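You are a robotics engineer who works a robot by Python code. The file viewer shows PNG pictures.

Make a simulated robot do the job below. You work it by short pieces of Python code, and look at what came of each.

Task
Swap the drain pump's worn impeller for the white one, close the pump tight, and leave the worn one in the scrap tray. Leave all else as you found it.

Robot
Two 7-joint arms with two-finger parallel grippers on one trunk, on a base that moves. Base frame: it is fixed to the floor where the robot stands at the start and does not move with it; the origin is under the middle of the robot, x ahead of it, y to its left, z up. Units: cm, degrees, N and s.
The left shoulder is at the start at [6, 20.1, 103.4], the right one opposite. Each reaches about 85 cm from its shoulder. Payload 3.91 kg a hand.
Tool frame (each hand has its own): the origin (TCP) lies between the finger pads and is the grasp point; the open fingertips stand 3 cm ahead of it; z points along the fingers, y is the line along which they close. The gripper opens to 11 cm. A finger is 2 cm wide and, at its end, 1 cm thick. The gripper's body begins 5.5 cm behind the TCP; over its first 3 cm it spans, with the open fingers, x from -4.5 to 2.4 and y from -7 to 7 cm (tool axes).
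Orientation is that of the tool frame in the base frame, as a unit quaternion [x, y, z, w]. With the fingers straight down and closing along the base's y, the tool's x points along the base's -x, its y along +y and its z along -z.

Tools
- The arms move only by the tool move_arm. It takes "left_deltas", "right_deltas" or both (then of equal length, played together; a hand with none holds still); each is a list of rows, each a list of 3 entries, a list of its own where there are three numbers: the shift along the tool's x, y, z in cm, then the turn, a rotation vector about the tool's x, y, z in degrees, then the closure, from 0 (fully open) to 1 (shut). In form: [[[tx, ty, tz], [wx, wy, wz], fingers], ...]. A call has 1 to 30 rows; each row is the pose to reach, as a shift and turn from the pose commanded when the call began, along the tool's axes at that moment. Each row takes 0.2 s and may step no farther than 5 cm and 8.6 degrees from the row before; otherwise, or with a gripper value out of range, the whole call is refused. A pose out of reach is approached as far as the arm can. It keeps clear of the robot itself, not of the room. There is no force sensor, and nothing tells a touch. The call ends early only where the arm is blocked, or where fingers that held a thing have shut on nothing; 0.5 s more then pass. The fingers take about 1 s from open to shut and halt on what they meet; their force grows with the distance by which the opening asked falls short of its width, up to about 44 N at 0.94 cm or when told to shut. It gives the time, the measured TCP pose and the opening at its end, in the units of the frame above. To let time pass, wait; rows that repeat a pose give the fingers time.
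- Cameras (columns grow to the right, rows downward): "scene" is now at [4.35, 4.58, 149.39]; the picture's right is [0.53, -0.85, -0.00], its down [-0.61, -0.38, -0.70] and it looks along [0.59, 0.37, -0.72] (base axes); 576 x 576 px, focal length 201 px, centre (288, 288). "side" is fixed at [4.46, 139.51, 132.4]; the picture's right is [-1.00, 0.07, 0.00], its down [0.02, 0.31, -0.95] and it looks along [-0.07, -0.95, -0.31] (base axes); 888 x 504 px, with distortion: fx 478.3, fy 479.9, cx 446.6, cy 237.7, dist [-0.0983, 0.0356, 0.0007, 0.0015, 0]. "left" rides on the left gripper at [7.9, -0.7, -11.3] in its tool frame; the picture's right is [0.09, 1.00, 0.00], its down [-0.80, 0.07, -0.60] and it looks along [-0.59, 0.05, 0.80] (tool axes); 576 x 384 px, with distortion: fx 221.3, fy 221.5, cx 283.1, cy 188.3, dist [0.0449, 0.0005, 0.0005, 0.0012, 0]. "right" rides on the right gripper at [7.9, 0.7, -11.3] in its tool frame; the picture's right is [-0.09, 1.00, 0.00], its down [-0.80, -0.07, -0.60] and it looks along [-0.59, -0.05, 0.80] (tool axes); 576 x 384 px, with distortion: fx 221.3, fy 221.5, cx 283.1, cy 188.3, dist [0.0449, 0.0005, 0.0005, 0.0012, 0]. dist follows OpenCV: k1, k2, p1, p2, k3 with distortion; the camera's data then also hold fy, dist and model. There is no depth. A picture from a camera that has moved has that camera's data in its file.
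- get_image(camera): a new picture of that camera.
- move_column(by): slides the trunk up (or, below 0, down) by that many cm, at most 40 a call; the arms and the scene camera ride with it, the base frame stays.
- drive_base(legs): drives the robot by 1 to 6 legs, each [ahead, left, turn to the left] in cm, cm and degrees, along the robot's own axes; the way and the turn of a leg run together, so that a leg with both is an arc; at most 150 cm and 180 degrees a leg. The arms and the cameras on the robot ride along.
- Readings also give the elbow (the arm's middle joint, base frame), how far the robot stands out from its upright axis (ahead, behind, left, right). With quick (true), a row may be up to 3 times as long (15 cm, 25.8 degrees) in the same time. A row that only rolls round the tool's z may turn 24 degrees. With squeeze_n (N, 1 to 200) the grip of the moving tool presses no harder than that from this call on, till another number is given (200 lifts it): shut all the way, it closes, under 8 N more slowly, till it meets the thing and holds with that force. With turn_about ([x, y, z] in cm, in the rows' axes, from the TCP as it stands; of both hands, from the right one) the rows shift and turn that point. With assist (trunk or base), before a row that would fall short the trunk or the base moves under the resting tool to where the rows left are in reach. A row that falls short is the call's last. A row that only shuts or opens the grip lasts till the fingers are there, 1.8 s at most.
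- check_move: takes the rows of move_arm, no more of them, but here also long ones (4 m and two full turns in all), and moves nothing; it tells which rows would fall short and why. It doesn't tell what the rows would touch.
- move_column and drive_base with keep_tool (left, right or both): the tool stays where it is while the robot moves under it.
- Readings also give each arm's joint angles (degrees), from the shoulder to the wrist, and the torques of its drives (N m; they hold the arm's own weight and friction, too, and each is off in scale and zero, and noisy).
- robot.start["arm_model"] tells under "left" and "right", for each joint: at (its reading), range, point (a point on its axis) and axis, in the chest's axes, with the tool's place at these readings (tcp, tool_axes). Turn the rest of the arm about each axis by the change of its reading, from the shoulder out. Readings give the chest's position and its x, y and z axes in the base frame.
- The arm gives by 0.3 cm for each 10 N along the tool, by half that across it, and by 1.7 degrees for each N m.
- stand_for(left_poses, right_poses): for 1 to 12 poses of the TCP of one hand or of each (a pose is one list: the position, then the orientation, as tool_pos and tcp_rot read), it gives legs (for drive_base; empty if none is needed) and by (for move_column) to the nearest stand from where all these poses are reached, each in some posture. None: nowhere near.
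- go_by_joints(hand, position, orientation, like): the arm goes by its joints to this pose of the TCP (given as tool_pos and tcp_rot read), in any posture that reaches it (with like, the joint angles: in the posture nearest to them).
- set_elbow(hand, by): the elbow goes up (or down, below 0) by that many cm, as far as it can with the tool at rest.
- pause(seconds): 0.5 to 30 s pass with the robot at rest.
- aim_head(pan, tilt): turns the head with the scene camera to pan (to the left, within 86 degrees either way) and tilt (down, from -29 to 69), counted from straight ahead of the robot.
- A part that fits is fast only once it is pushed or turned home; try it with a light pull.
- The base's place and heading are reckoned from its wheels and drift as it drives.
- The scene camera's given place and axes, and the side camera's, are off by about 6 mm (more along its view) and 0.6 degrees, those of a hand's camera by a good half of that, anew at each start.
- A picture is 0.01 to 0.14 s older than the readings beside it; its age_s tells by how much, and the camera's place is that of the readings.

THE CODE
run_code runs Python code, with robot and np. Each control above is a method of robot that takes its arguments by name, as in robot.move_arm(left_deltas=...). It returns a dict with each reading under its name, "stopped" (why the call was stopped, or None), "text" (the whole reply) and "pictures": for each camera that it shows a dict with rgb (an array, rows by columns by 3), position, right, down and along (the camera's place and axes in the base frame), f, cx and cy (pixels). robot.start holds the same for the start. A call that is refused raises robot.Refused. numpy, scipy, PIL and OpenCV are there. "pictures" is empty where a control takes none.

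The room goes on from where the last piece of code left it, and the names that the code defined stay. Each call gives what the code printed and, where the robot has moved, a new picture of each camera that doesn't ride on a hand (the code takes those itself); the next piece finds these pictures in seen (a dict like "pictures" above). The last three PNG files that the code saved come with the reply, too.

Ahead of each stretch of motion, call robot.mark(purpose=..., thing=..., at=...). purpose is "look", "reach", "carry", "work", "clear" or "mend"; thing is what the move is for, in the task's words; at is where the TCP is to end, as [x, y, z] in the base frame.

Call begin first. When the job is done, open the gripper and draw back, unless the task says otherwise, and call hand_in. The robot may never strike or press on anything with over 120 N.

Request:
begin()

```text
The code runs in /workdir/runs/start0.
time_s: 0.0
left_tool_pos: [37.19, 24.71, 116.38]
left_tcp_rot: [0.0, 1.0, 0.0, 0.0]
left_opening: 10.97
left_joint angles: [-9.8, 1.1, 3.6, 90.2, -19.6, 93.3, 13.0]
left_joint torques: [-2.12, -5.65, 1.97, -5.83, -0.01, 0.02, 0.03]
left_elbow: [6.45, 31.46, 135.21]
right_tool_pos: [36.73, -8.41, 110.73]
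right_tcp_rot: [0.0, 1.0, 0.001, -0.002]
right_opening: 11.0
right_joint angles: [-29.4, 13.1, 5.3, 97.2, -17.8, 81.9, 39.1]
right_joint torques: [-3.21, -6.49, 1.61, -6.33, 0.01, 0.05, -0.02]
right_elbow: [12.55, -28.05, 135.75]
trunk travel left (down, up): [-47.8, 11.2]
robot x, y, heading: [0.32, 0.07, 0.1]
stands out: [42.0, 28.7, 38.5, 35.1]
chest position: [0.18, -0.08, 103.35]
chest axes: [[1.0, 0.0, -0.0012], [0.0, 1.0, -0.0003], [0.0012, 0.0003, 1.0]]
head pan, tilt: [32.3, 45.8]
at 0 s; pictures: scene, side
```

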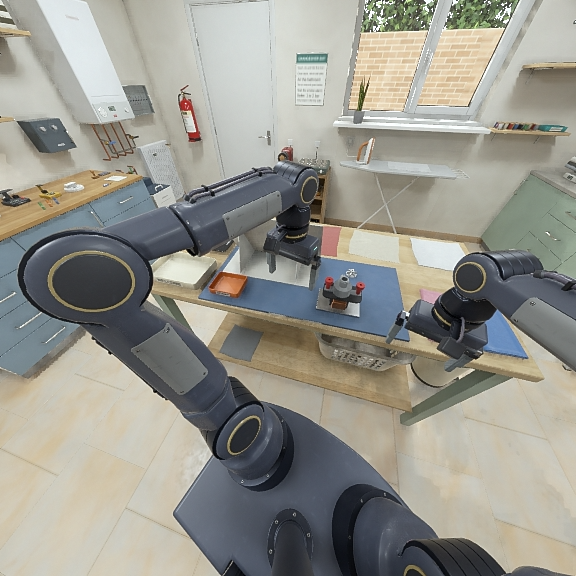

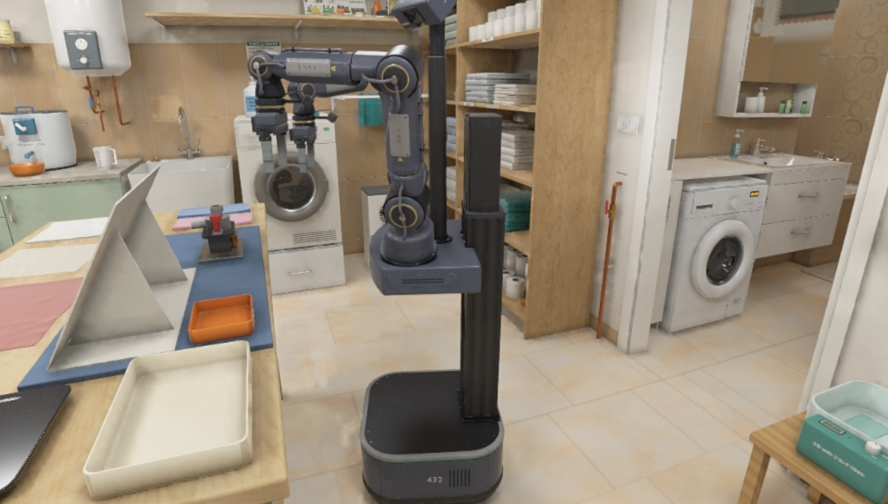

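```python
from PIL import Image
import cv2, json
print(robot.start.keys())
print(robot.start['arm_model'])
def save(a,name,crop=None,s=1):
    im=Image.fromarray(a)
    if crop: im=im.crop(crop)
    if s!=1: im=im.resize((int(im.width*s),int(im.height*s)),Image.BICUBIC)
    im.save(name)
P={}
for c in ['scene','side','left','right']:
    r=robot.get_image(camera=c); P[c]=r['pictures'][c]
    print(c,{k:v for k,v in P[c].items() if k!='rgb'})
save(P['scene']['rgb'],'a.png',(190,200,450,370),4)
save(P['left']['rgb'],'b.png',None,2)
save(P['right']['rgb'],'c.png',None,2)
```

```text
dict_keys(['stopped', 'text', 'time_s', 'left_tool_pos', 'left_tcp_rot', 'left_opening', 'left_joint angles', 'left_joint torques', 'left_elbow', 'right_tool_pos', 'right_tcp_rot', 'right_opening', 'right_joint angles', 'right_joint torques', 'right_elbow', 'trunk travel left (down, up)', 'robot x, y, heading', 'stands out', 'chest position', 'chest axes', 'head pan, tilt', 'pictures', 'arm_model'])
{'left': {'at': [-9.78, 1.14, 3.59, 90.21, -19.6, 93.26, 13.04], 'range': [[-129.0, 129.0], [-84.0, 118.0], [-147.0, 147.0], [2.0, 152.0], [-164.0, 164.0], [-115.0, 115.0], [-172.0, 172.0]], 'point': [[5.89, 14.59, -15.08], [5.87, 20.11, 0.04], [6.06, 23.55, 9.57], [6.5, 31.57, 31.83], [16.21, 29.32, 32.41], [36.84, 24.54, 33.64], [36.85, 24.55, 26.64]], 'axis': [[-0.0011, 0.3426, 0.9395], [0.1703, 0.9258, -0.3374], [-0.0185, -0.3393, -0.9405], [0.2317, 0.9136, -0.3342], [-0.9726, 0.2253, -0.0582], [0.2257, 0.9742, 0.0007], [-0.0015, -0.0004, 1.0]], 'slides': [False, False, False, False, False, False, False], 'tcp': [36.87, 24.55, 13.14], 'tool_axes': [[-1.0, 0.0, -0.0015], [0.0, 1.0, 0.0004], [0.0015, 0.0004, -1.0]]}, 'right': {'at': [-29.41, 13.11, 5.35, 97.2, -17.77, 81.92, 39.14], 'range': [[-129.0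, 129.0], [-84.0, 118.0], [-147.0, 147.0], [2.0, 152.0], [-164.0, 164.0], [-115.0, 115.0], [-172.0, 172.0]], 'point': [[5.89, -14.65, -15.09], [5.87, -20.18, 0.02], [7.87, -22.5, 9.69], [12.52, -27.94, 32.24], [20.18, -21.7, 30.85], [36.48, -8.43, 27.9], [36.49, -8.43, 20.9]], 'axis': [[0.0011, 0.3432, -0.9393], [-0.4915, 0.8182, 0.2984], [0.1965, -0.2296, 0.9533], [-0.5684, 0.7655, 0.3016], [0.768, 0.6251, -0.1392], [-0.6313, 0.7755, -0.0007], [0.0014, 0.0003, -1.0]], 'slides': [False, False, False, False, False, False, False], 'tcp': [36.51, -8.43, 7.4], 'tool_axes': [[-1.0, -0.0001, -0.0014], [-0.0001, 1.0, 0.0003], [0.0014, 0.0003, -1.0]]}}
scene {'position': array([  4.35,   4.58, 149.39]), 'right': array([ 5.345e-01, -8.452e-01, -4.000e-04]), 'down': array([-0.6065, -0.3833, -0.6966]), 'along': array([ 0.5886,  0.3726, -0.7175]), 'f': 200.9, 'cx': 288.0, 'cy': 288.0, 'age_s': 0.022}
side {'position': array([  4.46, 139.51, 132.4 ]), 'right': array([-0.9975,  0.0707,  0.    ]), 'down': array([ 0.0218,  0.3082, -0.9511]), 'along': array([-0.0672, -0.9487, -0.309 ]), 'f': 478.3, 'cx': 446.6, 'cy': 237.7, 'fy': 479.9, 'dist': array([-0.0983,  0.0356,  0.0007,  0.0015,  0.    ]), 'model': 'radial', 'age_s': 0.024}
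left {'position': array([ 29.38,  23.92, 127.71]), 'right': array([-8.850e-02,  9.961e-01,  6.000e-04]), 'down': array([0.8021, 0.0709, 0.5928]), 'along': array([ 0.5904,  0.0529, -0.8053]), 'f': 221.3, 'cx': 283.1, 'cy': 188.3, 'fy': 221.5, 'dist': array([0.0449, 0.0005, 0.0005, 0.0012, 0.    ]), 'model': 'radial', 'age_s': 0.053}
right {'position': array([ 28.92,  -7.58, 122.  ]), 'right': array([ 0.0868,  0.9962, -0.0023]), 'down': array([ 0.8009, -0.0684,  0.5949]), 'along': array([ 0.5925, -0.0535, -0.8038]), 'f': 221.3, 'cx': 283.1, 'cy': 188.3, 'fy': 221.5, 'dist': array([0.0449, 0.0005, 0.0005, 0.0012, 0.    ]), 'model': 'radial', 'age_s': 0.044}
at 0 s; pictures: a.png, b.png, c.png
```

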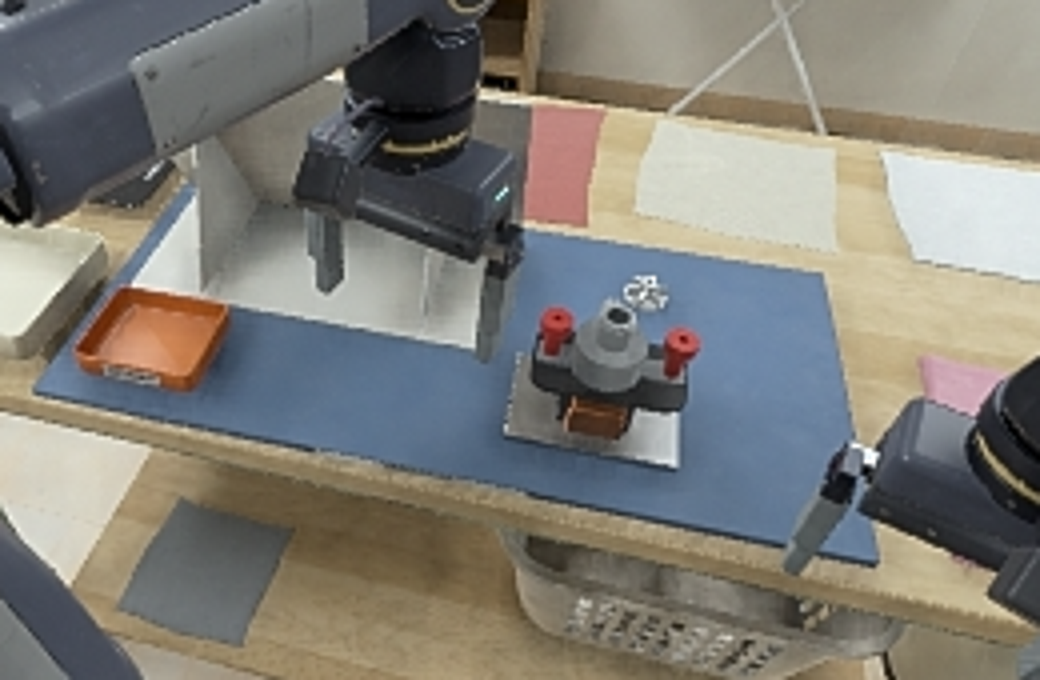

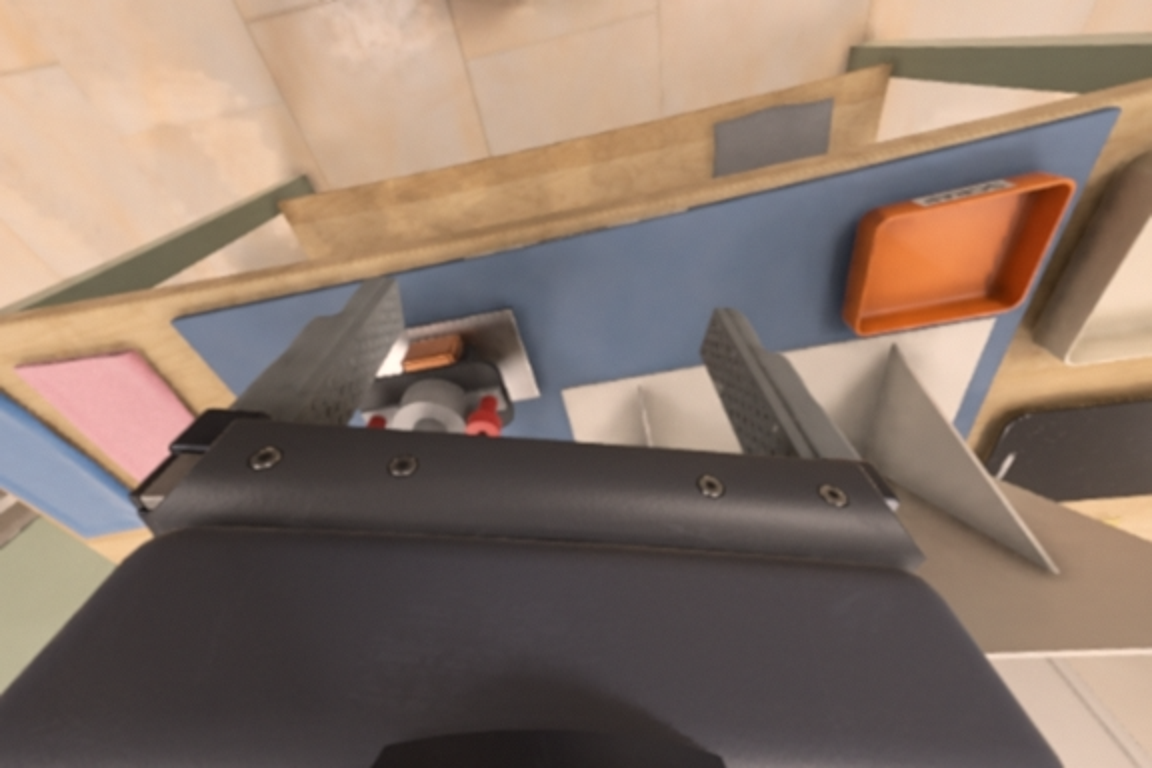

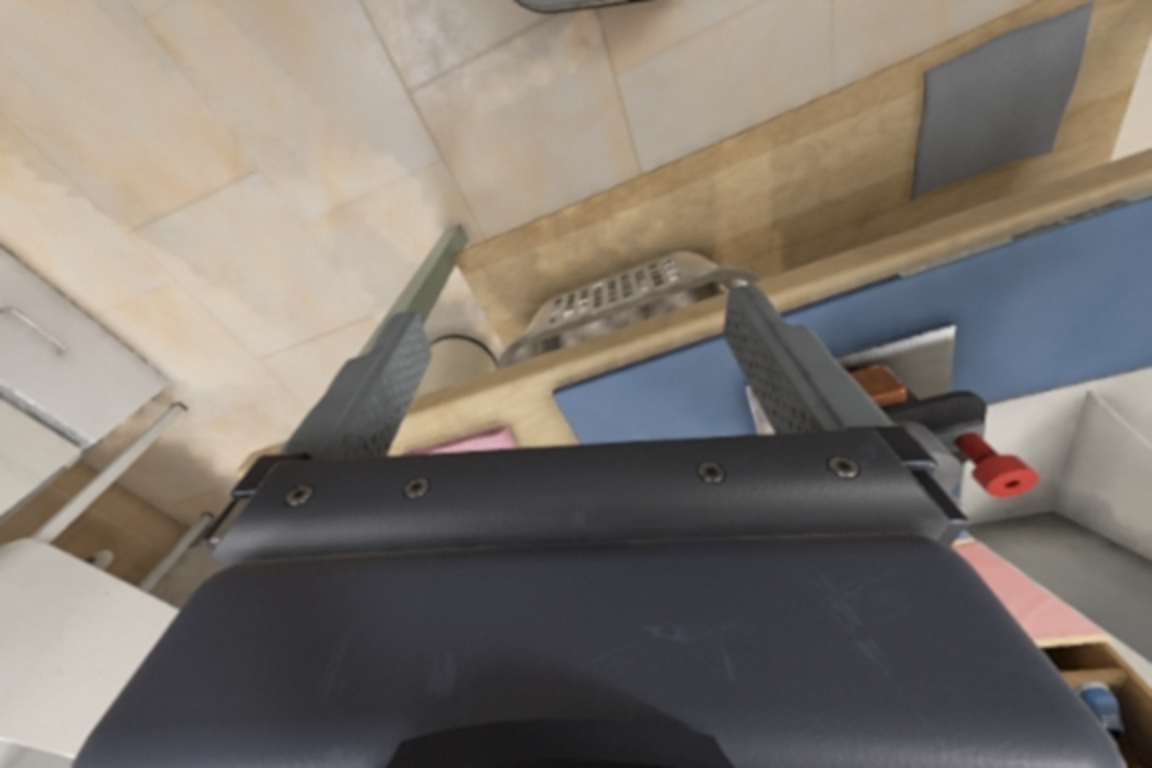

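```python
save(P['scene']['rgb'],'a.png',(305,255,380,325),12)
save(P['side']['rgb'],'b.png',(170,185,270,275),10)
save(P['side']['rgb'],'c.png',(0,140,320,420),3.5)
```

```text
at 0 s; pictures: a.png, b.png, c.png
```

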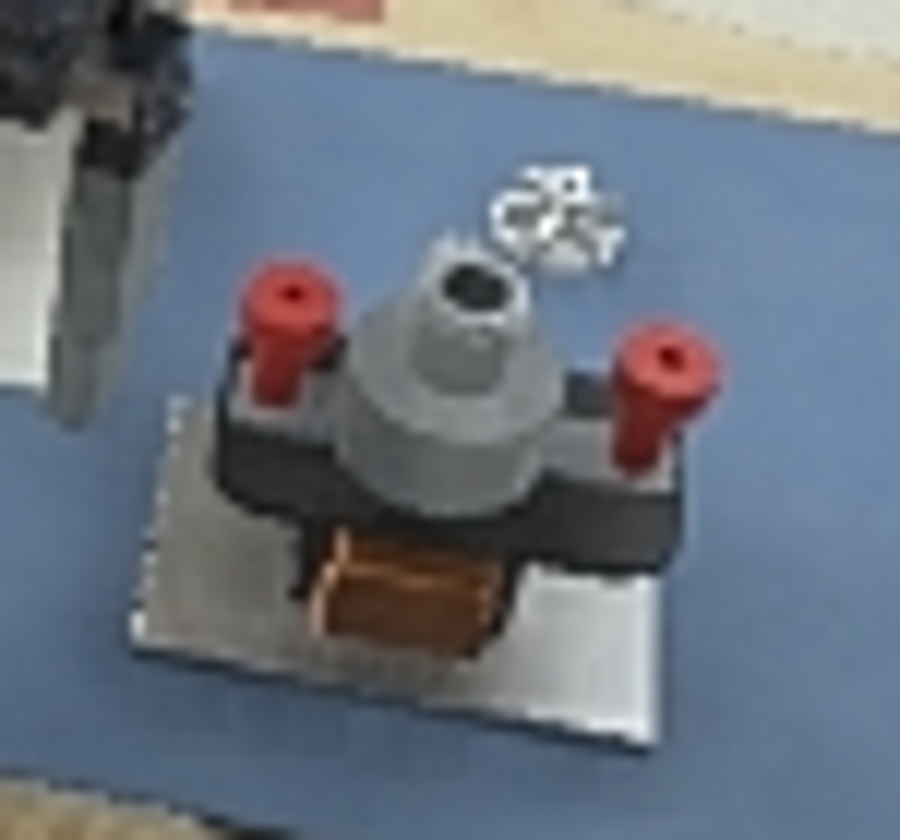

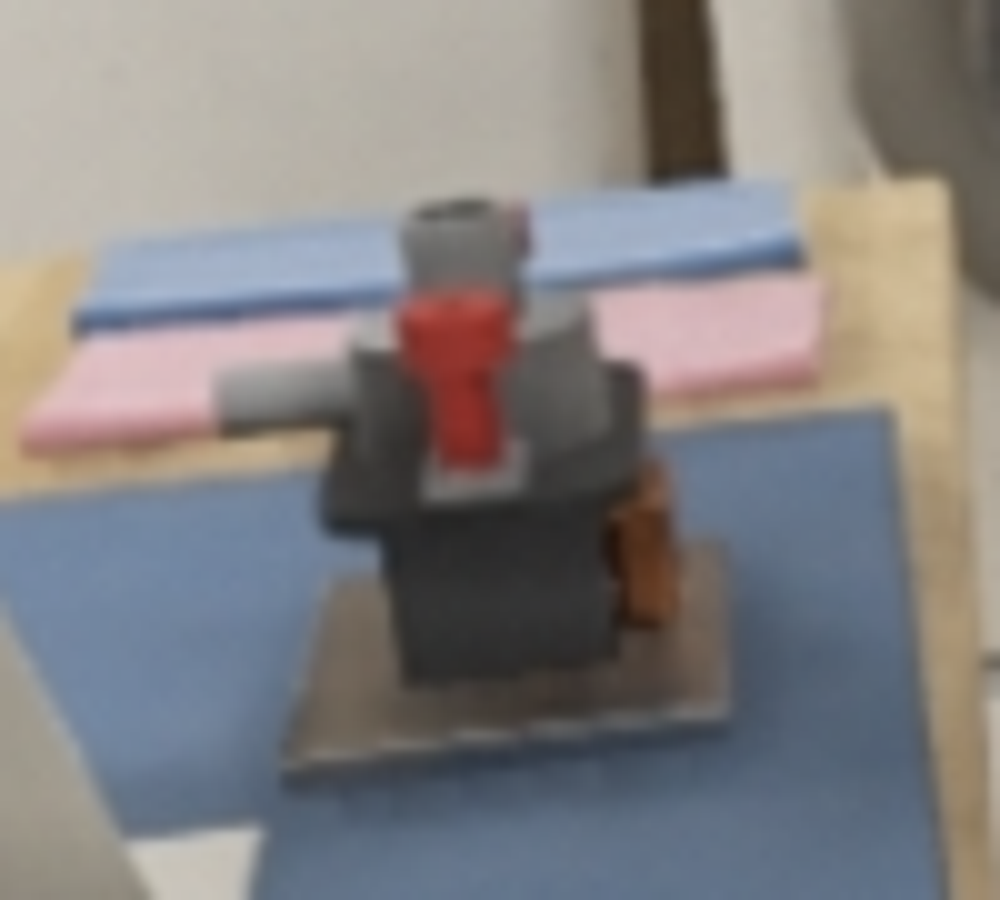

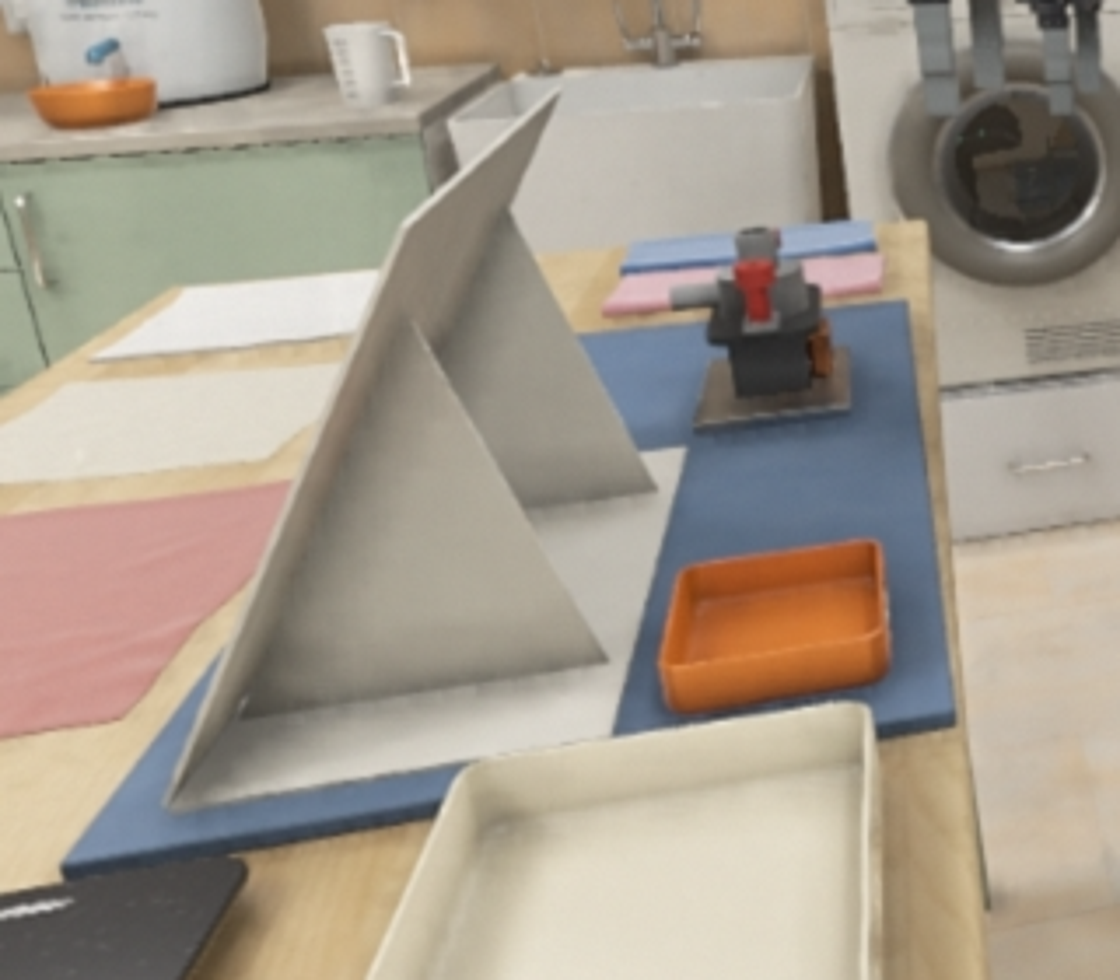

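```python
from scipy.spatial.transform import Rotation as Rot
np.set_printoptions(precision=2,suppress=True,linewidth=160)
def Kd(p):
    K=np.array([[p['f'],0,p['cx']],[0,p.get('fy',p['f']),p['cy']],[0,0,1.]])
    return K,np.array(p.get('dist',np.zeros(5)),float)
def Rc(p): return np.array([p['right'],p['down'],p['along']],float).T
def ray(p,u,v):
    K,d=Kd(p)
    x=cv2.undistortPoints(np.array([[[u,v]]],float),K,d)[0,0]
    r=Rc(p)@np.array([x[0],x[1],1]); return np.array(p['position'],float),r/np.linalg.norm(r)
def proj(p,X):
    K,d=Kd(p); X=np.atleast_2d(np.array(X,float))
    Xc=(X-np.array(p['position']))@Rc(p)
    return cv2.projectPoints(Xc,np.zeros(3),np.zeros(3),K,d)[0][:,0]
def onz(p,u,v,z):
    o,r=ray(p,u,v); return o+r*(z-o[2])/r[2]
def tri(*obs):
    A=np.zeros((3,3));b=np.zeros(3);rs=[]
    for p,u,v in obs:
        o,r=ray(p,u,v);M=np.eye(3)-np.outer(r,r);A+=M;b+=M@o;rs.append((o,M))
    X=np.linalg.solve(A,b)
    return X,np.array([np.linalg.norm(M@(X-o)) for o,M in rs])
S,D,L,R=P['scene'],P['side'],P['left'],P['right']
s=lambda x,y:(S,305+x/12,255+y/12)
d=lambda x,y:(D,170+x/10,185+y/10)
print('nutL',tri(s(293,293),d(455,300),(L,484/2,430/2),(R,1011/2,483/2)))
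print('nutL',tri(s(293,293),d(455,300)))
print('inlet',tri(s(475,287),d(452,213)))
print('plate near left',tri(s(135,640),d(730,712),(L,512/2,310/2),(R,955/2,326/2)))
print('plate far left',tri(s(172,398),d(285,762),(L,540/2,397/2)))
print('plate near right',tri(s(657,740),d(727,540)))
print('mat near right',tri((S,190+878/4,200+562/4),d(890,408),(L,172/2,320/2),(R,553/2,392/2)))
print('mat near left',tri((S,190+35/4,200+388/4),(D,955/3.5,140+715/3.5),(L,1120/2,108/2)))
```

```text
nutL (array([ 55.36,  19.66, 101.01]), array([0.04, 0.21, 0.39, 0.35]))
nutL (array([ 55.51,  19.74, 100.87]), array([0.02, 0.02]))
inlet (array([ 57.26,  15.06, 102.04]), array([0., 0.]))
plate near left (array([49.53, 20.84, 90.3 ]), array([0.13, 0.37, 0.25, 0.5 ]))
plate far left (array([59.82, 24.12, 90.12]), array([0.31, 0.1 , 0.35]))
plate near right (array([54.65,  5.74, 89.9 ]), array([0.12, 0.12]))
mat near right (array([ 54.75, -11.44,  89.02]), array([0.12, 0.39, 0.67, 0.31]))
mat near left (array([30.46, 63.82, 88.68]), array([0.16, 0.33, 0.18]))
at 0 s; pictures: none, as the robot has not moved
```

```python
print('nutR',onz(*s(670,357),100.9))
print('imp',onz(*s(557,218),90.5))
S4=lambda x,y:(S,190+x/4,200+y/4)
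D3=lambda x,y:(D,x/3.5,140+y/3.5)
print('tray corners top',tri(S4(190,376),D3(880,541),(L,868/2,212/2)),tri(S4(78,352),D3(885,635),(L,1072/2,177/2)),tri(S4(228,305),D3(680,568),(L,857/2,333/2)))
print('stand base near right',tri(S4(476,347),D3(686,447),(L,562/2,390/2)))
print('stand top right',tri(S4(530,105),D3(558,92)))
print('stand far left bottom',onz(*D3(168,808),89.3))
print('mat far right',onz(*S4(823,274),89.2))
print('mat far left',onz(*D3(63,868),89.2))
print('stand near left',onz(*S4(130,286),89.4))
save(S['rgb'],'a.png',(130,150,480,400),3)
save(L['rgb'],'b.png',(400,60,576,200),6)
```

```text
nutR [ 58.73   9.55 100.9 ]
imp [75.25 16.43 90.5 ]
tray corners top (array([38.15, 48.85, 91.63]), array([0.5 , 0.07, 0.51])) (array([34.53, 60.89, 91.84]), array([0.25, 0.37, 0.13])) (array([48.32, 52.71, 91.83]), array([0.21, 0.11, 0.18]))
stand base near right (array([58.87, 27.4 , 89.73]), array([1.19, 0.32, 1.3 ]))
stand top right (array([ 63.5 ,  28.14, 115.06]), array([0.02, 0.02]))
stand far left bottom [64.86 72.19 89.3 ]
mat far right [90.84  0.55 89.2 ]
mat far left [66.37 76.59 89.2 ]
stand near left [46.53 66.34 89.4 ]
at 0 s; pictures: a.png, b.png
```

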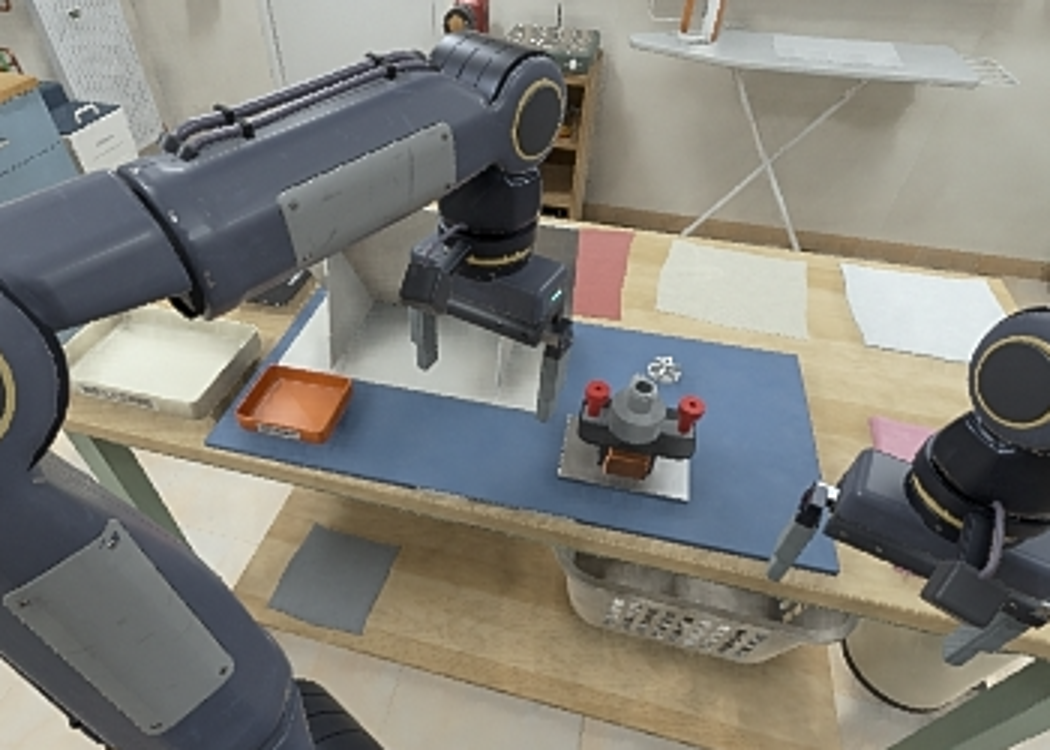

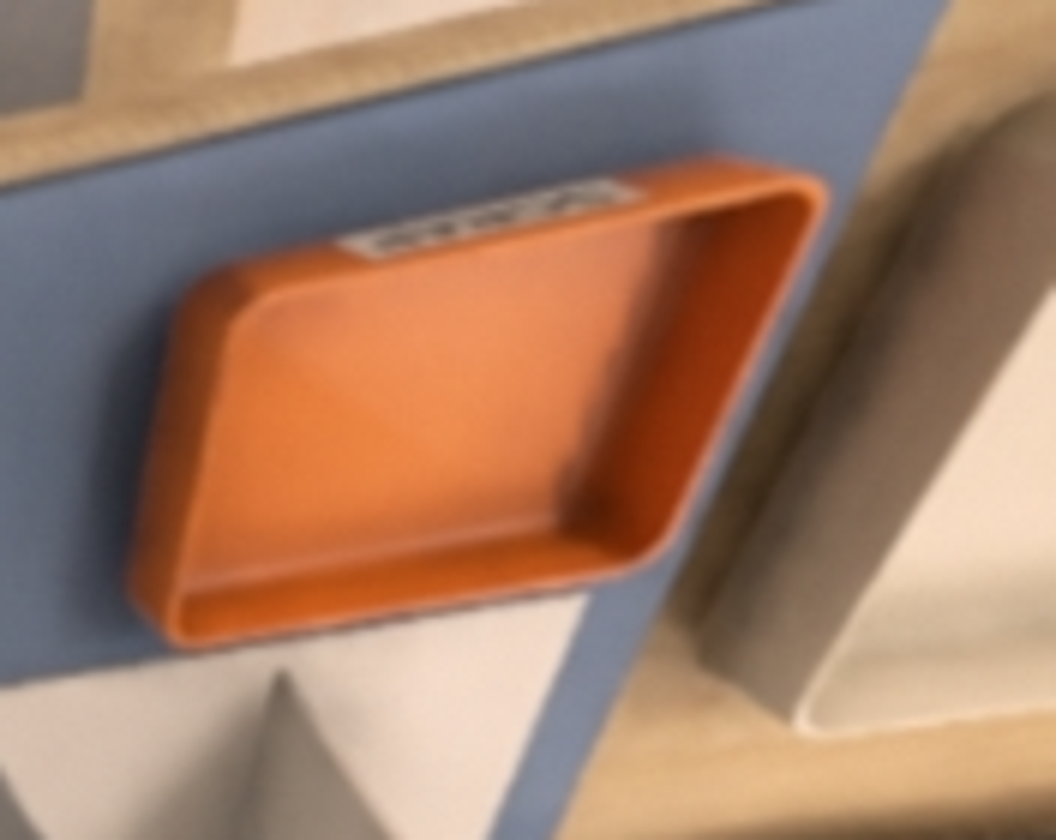

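```python
TH=np.radians(17.9)
U=np.array([np.cos(TH),np.sin(TH),0]);V=np.array([-np.sin(TH),np.cos(TH),0]);Z=np.array([0,0,1.])
B=np.array([U,V,Z])
def tb(X): return B@np.array(X,float)
def fb(u,v,z): return B.T@np.array([u,v,z],float)
def onv(p,x,y,v):
    o,r=ray(p,x,y); return o+r*(v-o@V)/(r@V)
for n,X in dict(nutL=[55.4,19.7,101],nutR=[58.73,9.55,100.9],imp=[75.25,16.43,90.5],sb=[58.87,27.4,89.7],sfl=[64.86,72.19,89.3],tray=[41.4,56.8,91.8]).items(): print(n,tb(X))
print('stand near right',tb(onz(L,562/2,390/2,89.5)))
print('stand top right',tb(onv(*D3(558,92),7.5)),'top left',tb(onv(*D3(405,222),48.8)))
print('shelf corner',tb(tri((S,411,411),(L,279/2,203/2),(R,455/2,250/2))[0]))
print('shelf left',tb(tri((S,207,350),(L,890/2,65/2))[0]))
print('basket',tb(onz(S,355,366,25)),tb(onz(S,350,351,45)))
print('table edge',tb(onz(*d(945,180),88.3)))
print('base front',onz(D,363,440,27),onz(D,368,380,27))
save(S['rgb'],'a.png',(145,265,255,305),10)
poses=lambda pts:[list(fb(*p))+list((Rot.from_euler('z',17.9,degrees=True)*Rot.from_quat([0,1,0,0])).as_quat()) for p in pts]
print(robot.stand_for(left_poses=poses([(58.8,1.8,103),(57,41.5,94),(59,-3.5,100)]),right_poses=poses([(58.8,-9,103),(76.7,-7.5,93),(59,-22,95)]))['text'])
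```

```text
nutL [ 58.77   1.72 101.  ]
nutR [ 58.82  -8.96 100.9 ]
imp [76.66 -7.49 90.5 ]
sb [64.44  7.98 89.7 ]
sfl [83.91 48.76 89.3 ]
tray [56.85 41.33 91.8 ]
stand near right [64.41  6.66 89.5 ]
stand top right [ 69.05   7.5  115.12] top left [ 68.78  48.8  115.7 ]
shelf corner [ 48.71 -53.33  26.32]
shelf left [52.04 68.81 28.94]
basket [ 66.96 -24.5   25.  ] [ 65.04 -17.18  45.  ]
table edge [ 46.19 -61.95  88.3 ]
base front [22.13 17.8  27.  ] [ 23.14 -14.49  27.  ]
legs: [[15.0, 7.5, 0.0], [0.0, 0.0, 15.0]]
by: 10.0
at 0 s; pictures: scene, side, a.png
```

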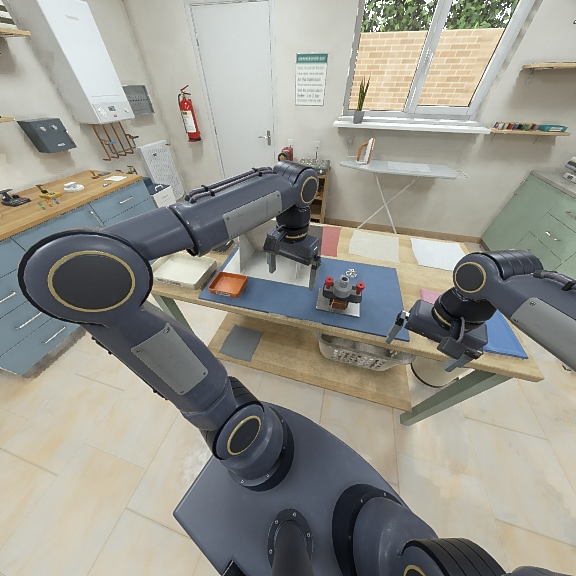

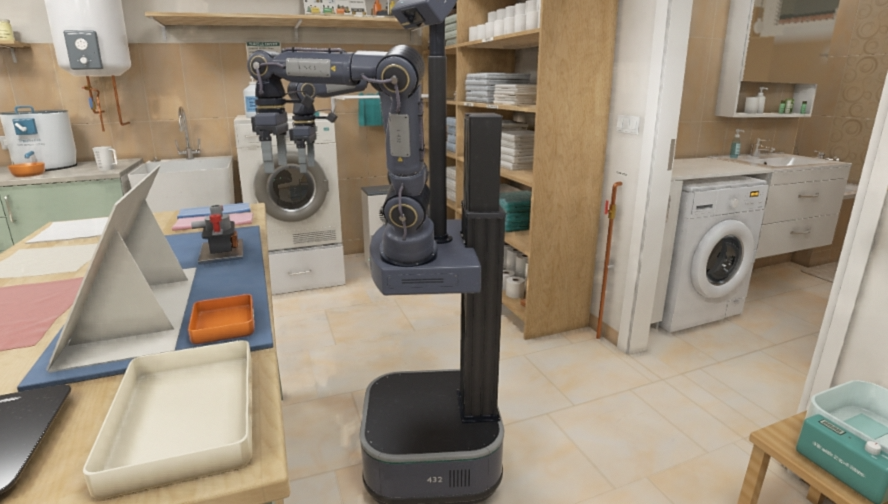

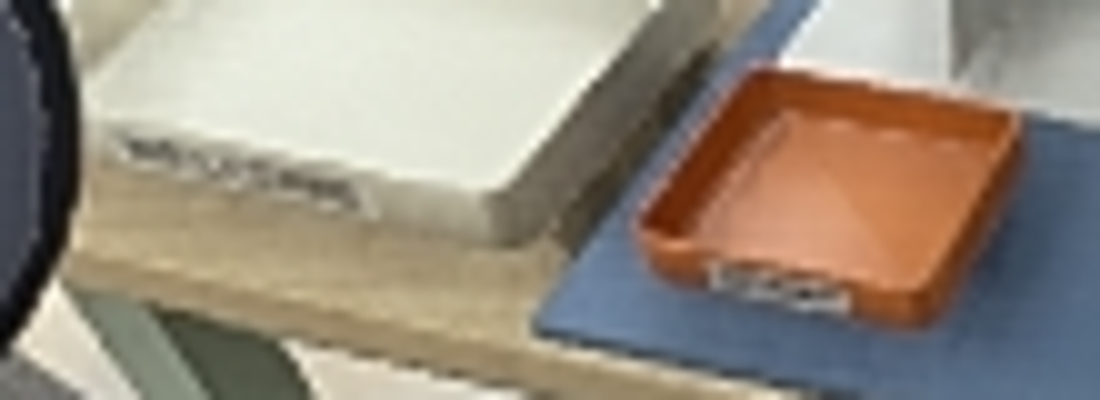

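```python
save(D['rgb'],'a.png',(235,45,355,185),7)
save(S['rgb'],'b.png',(375,240,515,385),7)
save(S['rgb'],'c.png',(245,155,345,300),7)
print(proj(D,[[29.38,23.92,127.71],[37.19,24.71,116.38],[28.92,-7.58,122],[36.73,-8.41,110.73]]))
print(proj(S,[[29.38,23.92,127.71],[37.19,24.71,116.38],[28.92,-7.58,122],[36.73,-8.41,110.73]]))
```

```text
[[304.8  105.75]
 [274.98 155.62]
 [330.22 120.51]
 [307.55 158.28]]
[[272.15 247.86]
 [290.2  269.55]
 [447.05 348.03]
 [423.51 346.76]]
at 0 s; pictures: a.png, b.png, c.png
```

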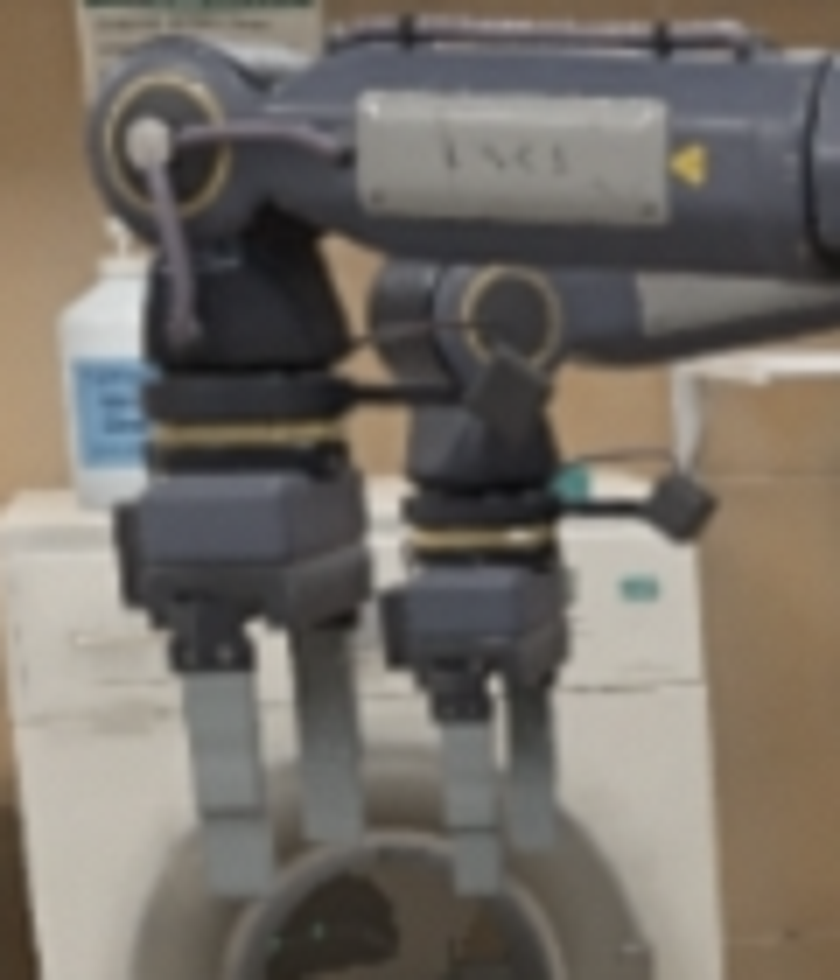

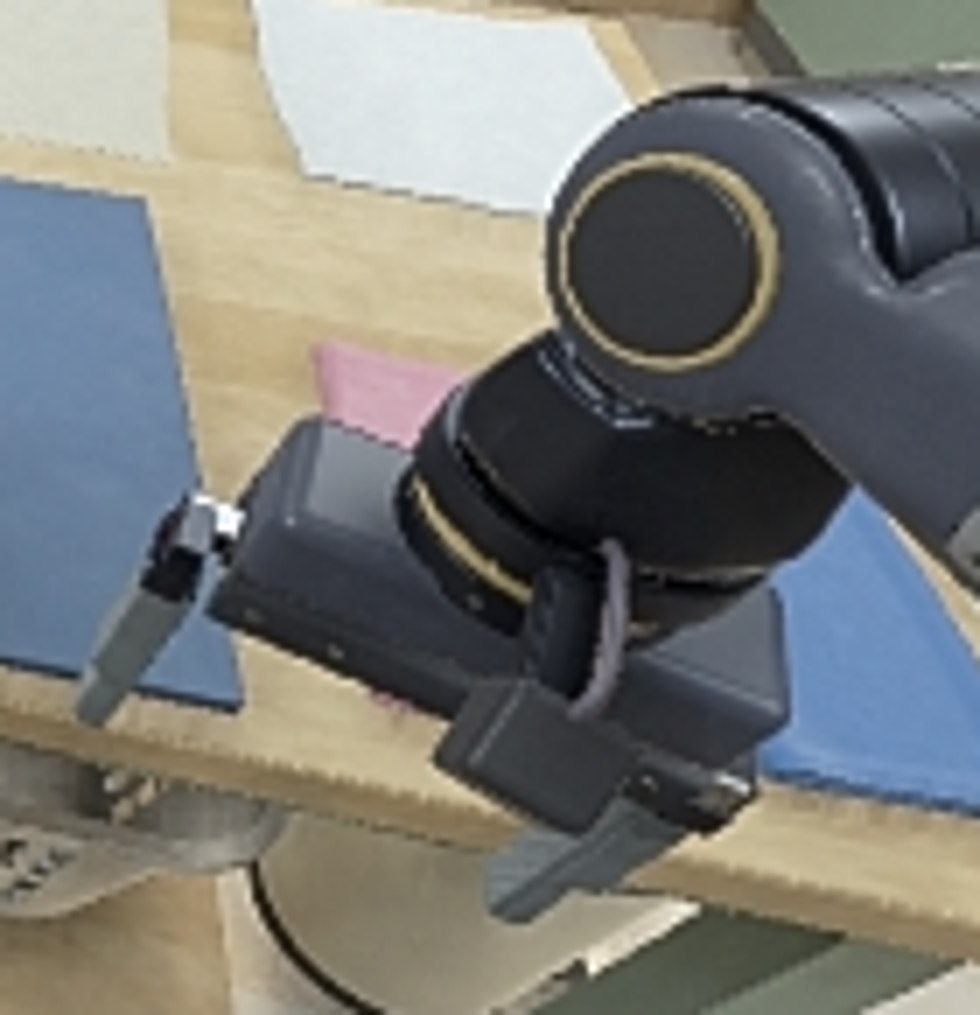

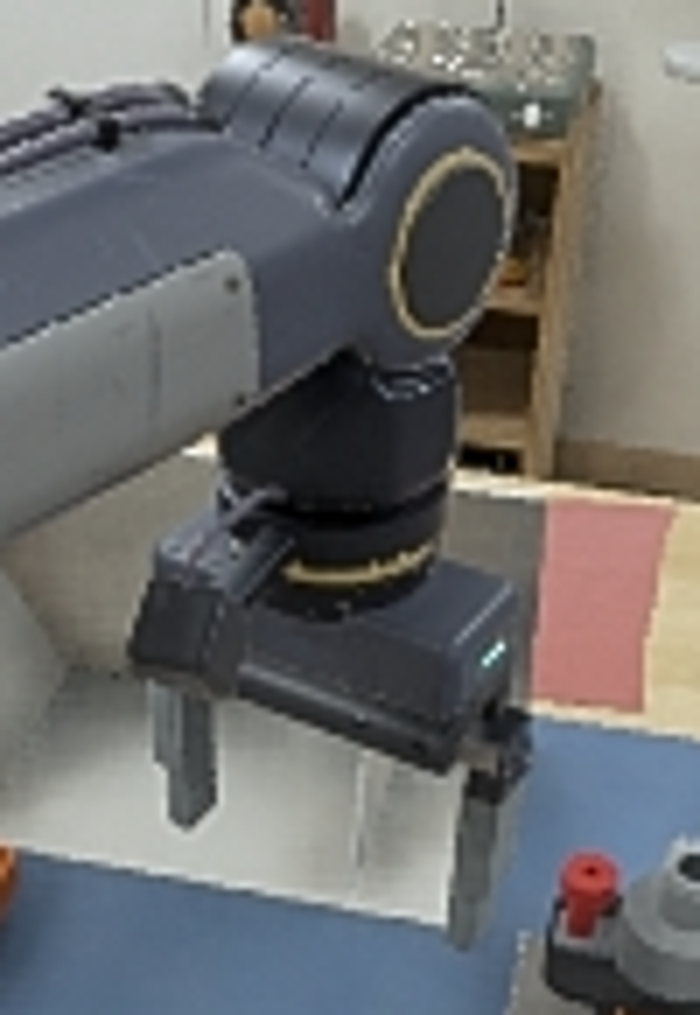

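```python
from scipy.optimize import least_squares
AM=robot.start['arm_model']
def fk(h,q):
    m=AM[h];Rm=np.eye(3);t=np.zeros(3);pts=[]
    for i in range(7):
        p=np.array(m['point'][i]);a=np.array(m['axis'][i])
        pts.append(Rm@p+t)
        Ri=Rot.from_rotvec(a*np.radians(q[i]-m['at'][i])).as_matrix()
        t=t+Rm@(p-Ri@p);Rm=Rm@Ri
    return Rm@np.array(m['tcp'])+t,Rm@np.array(m['tool_axes']).T,pts
def ik(h,pos,Rt,q0=None):
    m=AM[h];rg=np.array(m['range']);q0=np.array(m['at'] if q0 is None else q0,float)
    def f(q):
        p,Rm,_=fk(h,q)
        return np.r_[p-pos,Rot.from_matrix(Rm.T@Rt).as_rotvec()*57,0.003*(q-q0)]
    s_=least_squares(f,q0,bounds=(rg[:,0],rg[:,1]));return s_.x,np.linalg.norm(s_.fun[:6])
DOWN=Rot.from_quat([0,1,0,0])
def Rz(a): return Rot.from_euler('z',a,degrees=True)
for bu,bv,dz in [(17,-2,0),(17,-2,6)]:
    print(bu,bv,dz)
    for h,p,yaw in [('left',(58.8,1.8,103),0),('left',(57,41.5,94),0),('left',(59,-3.5,100),0),('left',(76.7,-7.5,93),0),('left',(74,20,124),150),('right',(58.8,-9,103),0),('right',(58.8,1.8,103),0),('right',(76.7,-7.5,93),0),('right',(56,-22,95),0)]:
        q,e=ik(h,np.array(p)-[bu,bv,103.35+dz],(Rz(yaw)*DOWN).as_matrix());print(h,p,q,round(e,2))
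```

```text
17 -2 0
left (58.8, 1.8, 103) [-26.84  28.06   6.59  94.2  -21.01  70.56  42.24] 0.0
left (57, 41.5, 94) [ 22.22  18.46  -7.3   97.62 -18.5   55.6  -19.55] 0.0
left (59, -3.5, 100) [-31.98  35.81   5.58  91.38 -20.87  66.9   47.49] 0.0
left (76.7, -7.5, 93) [-26.16  68.73   2.52  43.11 -20.47  78.55  33.22] 0.0
left (74, 20, 124) [-20.66  43.01 -29.83  24.5   -0.21 115.   147.94] 2.1
right (58.8, -9, 103) [-25.69  24.87   3.3   96.72 -20.15  69.73  37.73] 0.0
right (58.8, 1.8, 103) [-35.76  36.42   5.27  85.8  -19.18  72.34  48.57] 0.0
right (76.7, -7.5, 93) [-16.76  57.53   2.12  58.59 -21.97  71.76  26.4 ] 0.0
right (56, -22, 95) [-10.7   17.71  -3.85 114.41 -23.72  52.98  22.26] 0.0
17 -2 6
left (58.8, 1.8, 103) [-25.94  32.38   4.44  99.82 -22.72  60.35  43.43] 0.0
left (57, 41.5, 94) [ 26.85  24.81  -4.94 100.29 -20.98  46.37 -17.72] 0.0
left (59, -3.5, 100) [-31.37  40.64   3.24  95.99 -22.27  57.14  48.49] 0.0
left (76.7, -7.5, 93) [-24.56  72.56   1.93  46.4  -21.02  71.25  33.9 ] 0.0
left (74, 20, 124) [-17.53  41.28 -18.59  34.67  -8.21 106.63 150.95] 0.0
right (58.8, -9, 103) [-23.97  29.34   2.12 102.38 -22.21  59.42  39.17] 0.0
right (58.8, 1.8, 103) [-34.53  40.39   3.98  91.38 -20.65  62.65  49.74] 0.0
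right (76.7, -7.5, 93) [-14.98  61.97   1.58  61.28 -23.02  64.43  27.24] 0.0
right (56, -22, 95) [ -7.4   25.31  -4.22 117.72 -27.93  41.89  25.34] 0.0
at 0 s; pictures: none, as the robot has not moved
```

```python
robot.mark(purpose='reach',thing='drain pump',at=[float(x) for x in fb(53.5,-10.5,116.7)])
r=robot.move_column(by=6)
r=robot.drive_base(legs=[[16.8,1.5,17.8]])
print(r['text'])
ST=r
def pics(*cs):
    return [robot.get_image(camera=c)['pictures'][c] for c in cs]
S1,L1,R1=pics('scene','left','right')
save(S1['rgb'],'a.png',(250,220,480,420),4.5)
save(L1['rgb'],'b.png',None,2)
save(R1['rgb'],'c.png',None,2)
```

```text
time_s: 3.1
left_tool_pos: [44.4, 39.04, 122.36]
left_tcp_rot: [-0.154, 0.988, 0.0, -0.001]
left_opening: 10.97
left_joint angles: [-10.2, 1.2, 3.1, 90.1, -19.6, 93.3, 13.0]
left_joint torques: [-2.18, -6.24, 1.97, -5.9, 0.05, 0.1, 0.01]
left_elbow: [13.31, 36.51, 141.19]
right_tool_pos: [54.16, 7.47, 116.63]
right_tcp_rot: [-0.154, 0.988, -0.001, -0.002]
right_opening: 11.0
right_joint angles: [-29.7, 13.1, 5.1, 97.1, -17.7, 82.1, 39.1]
right_joint torques: [-3.14, -6.82, 1.6, -6.2, 0.03, 0.07, 0.01]
right_elbow: [36.93, -18.28, 141.61]
trunk travel left (down, up): [-53.8, 5.2]
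robot x, y, heading: [16.71, 4.25, 17.9]
stands out: [42.1, 28.7, 38.5, 35.0]
chest position: [16.62, 4.3, 109.42]
chest axes: [[0.9525, 0.3045, -0.0016], [-0.3045, 0.9525, -0.0004], [0.0014, 0.0009, 1.0]]
head pan, tilt: [32.3, 45.8]
at 3 s; pictures: scene, side, a.png, b.png, c.png
```

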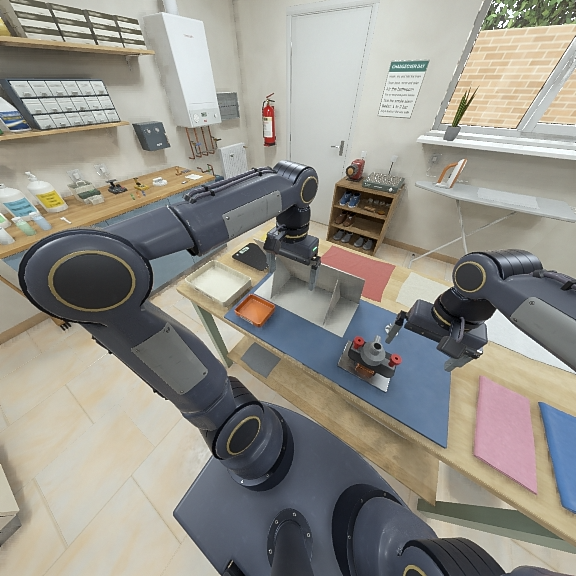

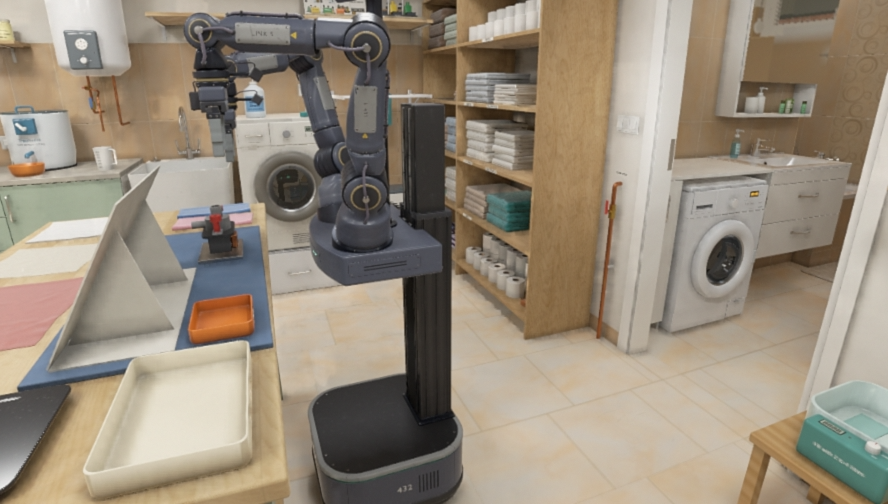

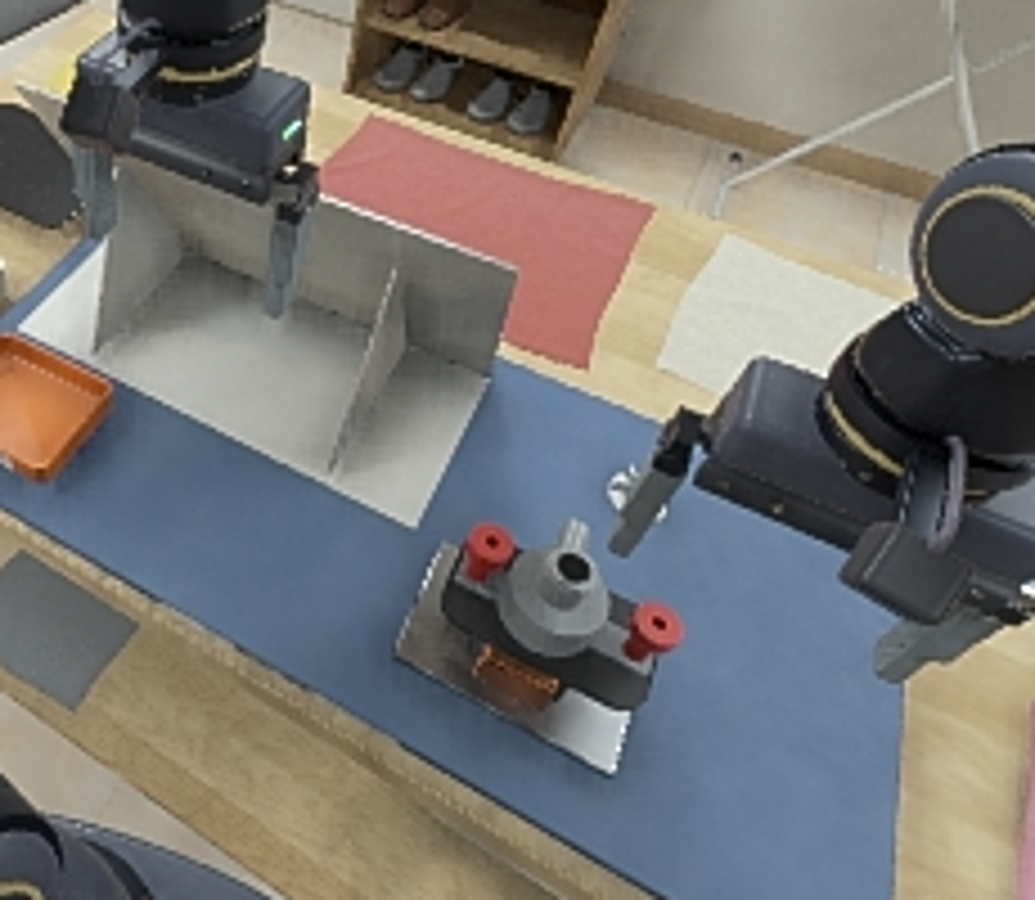

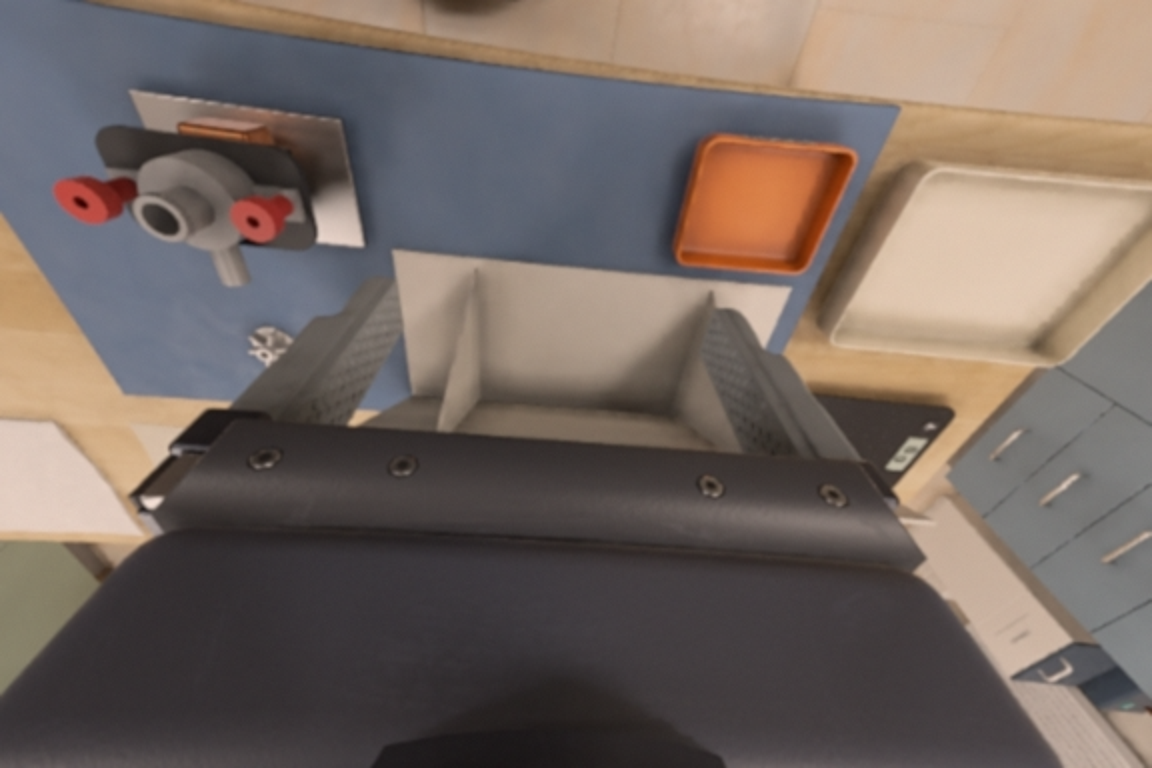

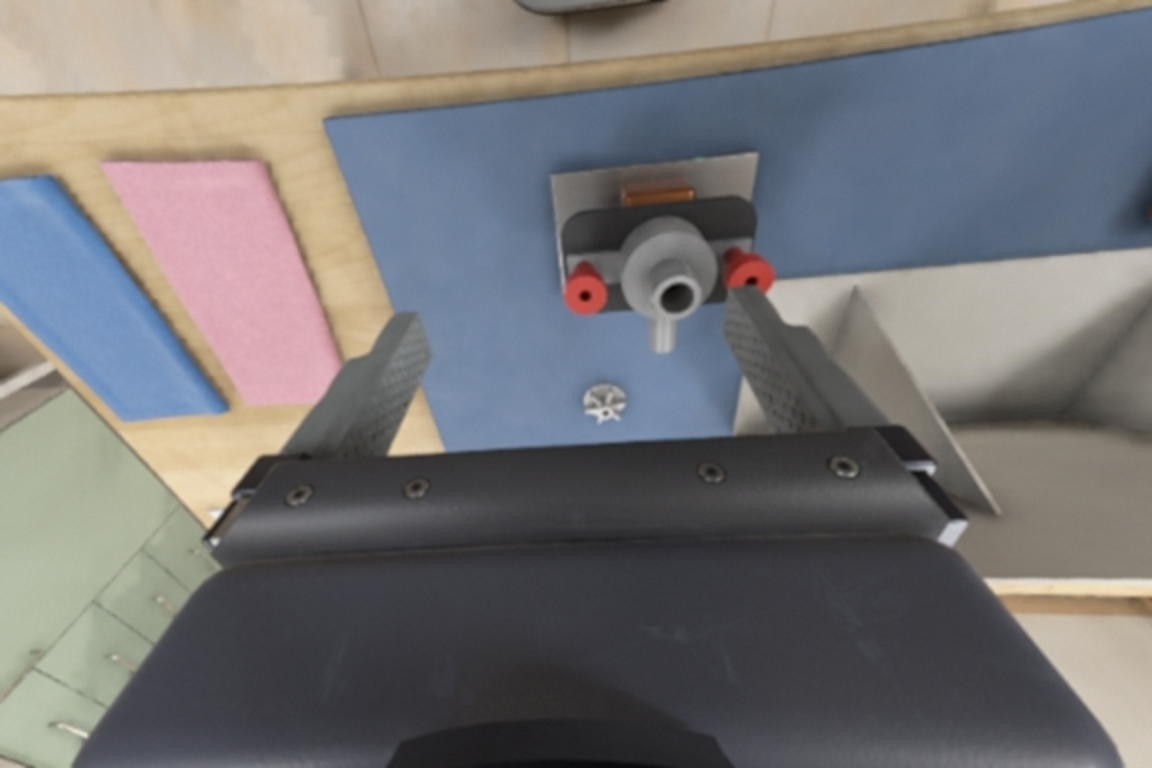

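```python
save(R1['rgb'],'a.png',(265,65,405,225),7)
save(L1['rgb'],'b.png',(15,35,205,195),6)
save(S1['rgb'],'c.png',(330,315,410,400),12)
```

```text
at 3 s; pictures: a.png, b.png, c.png
```

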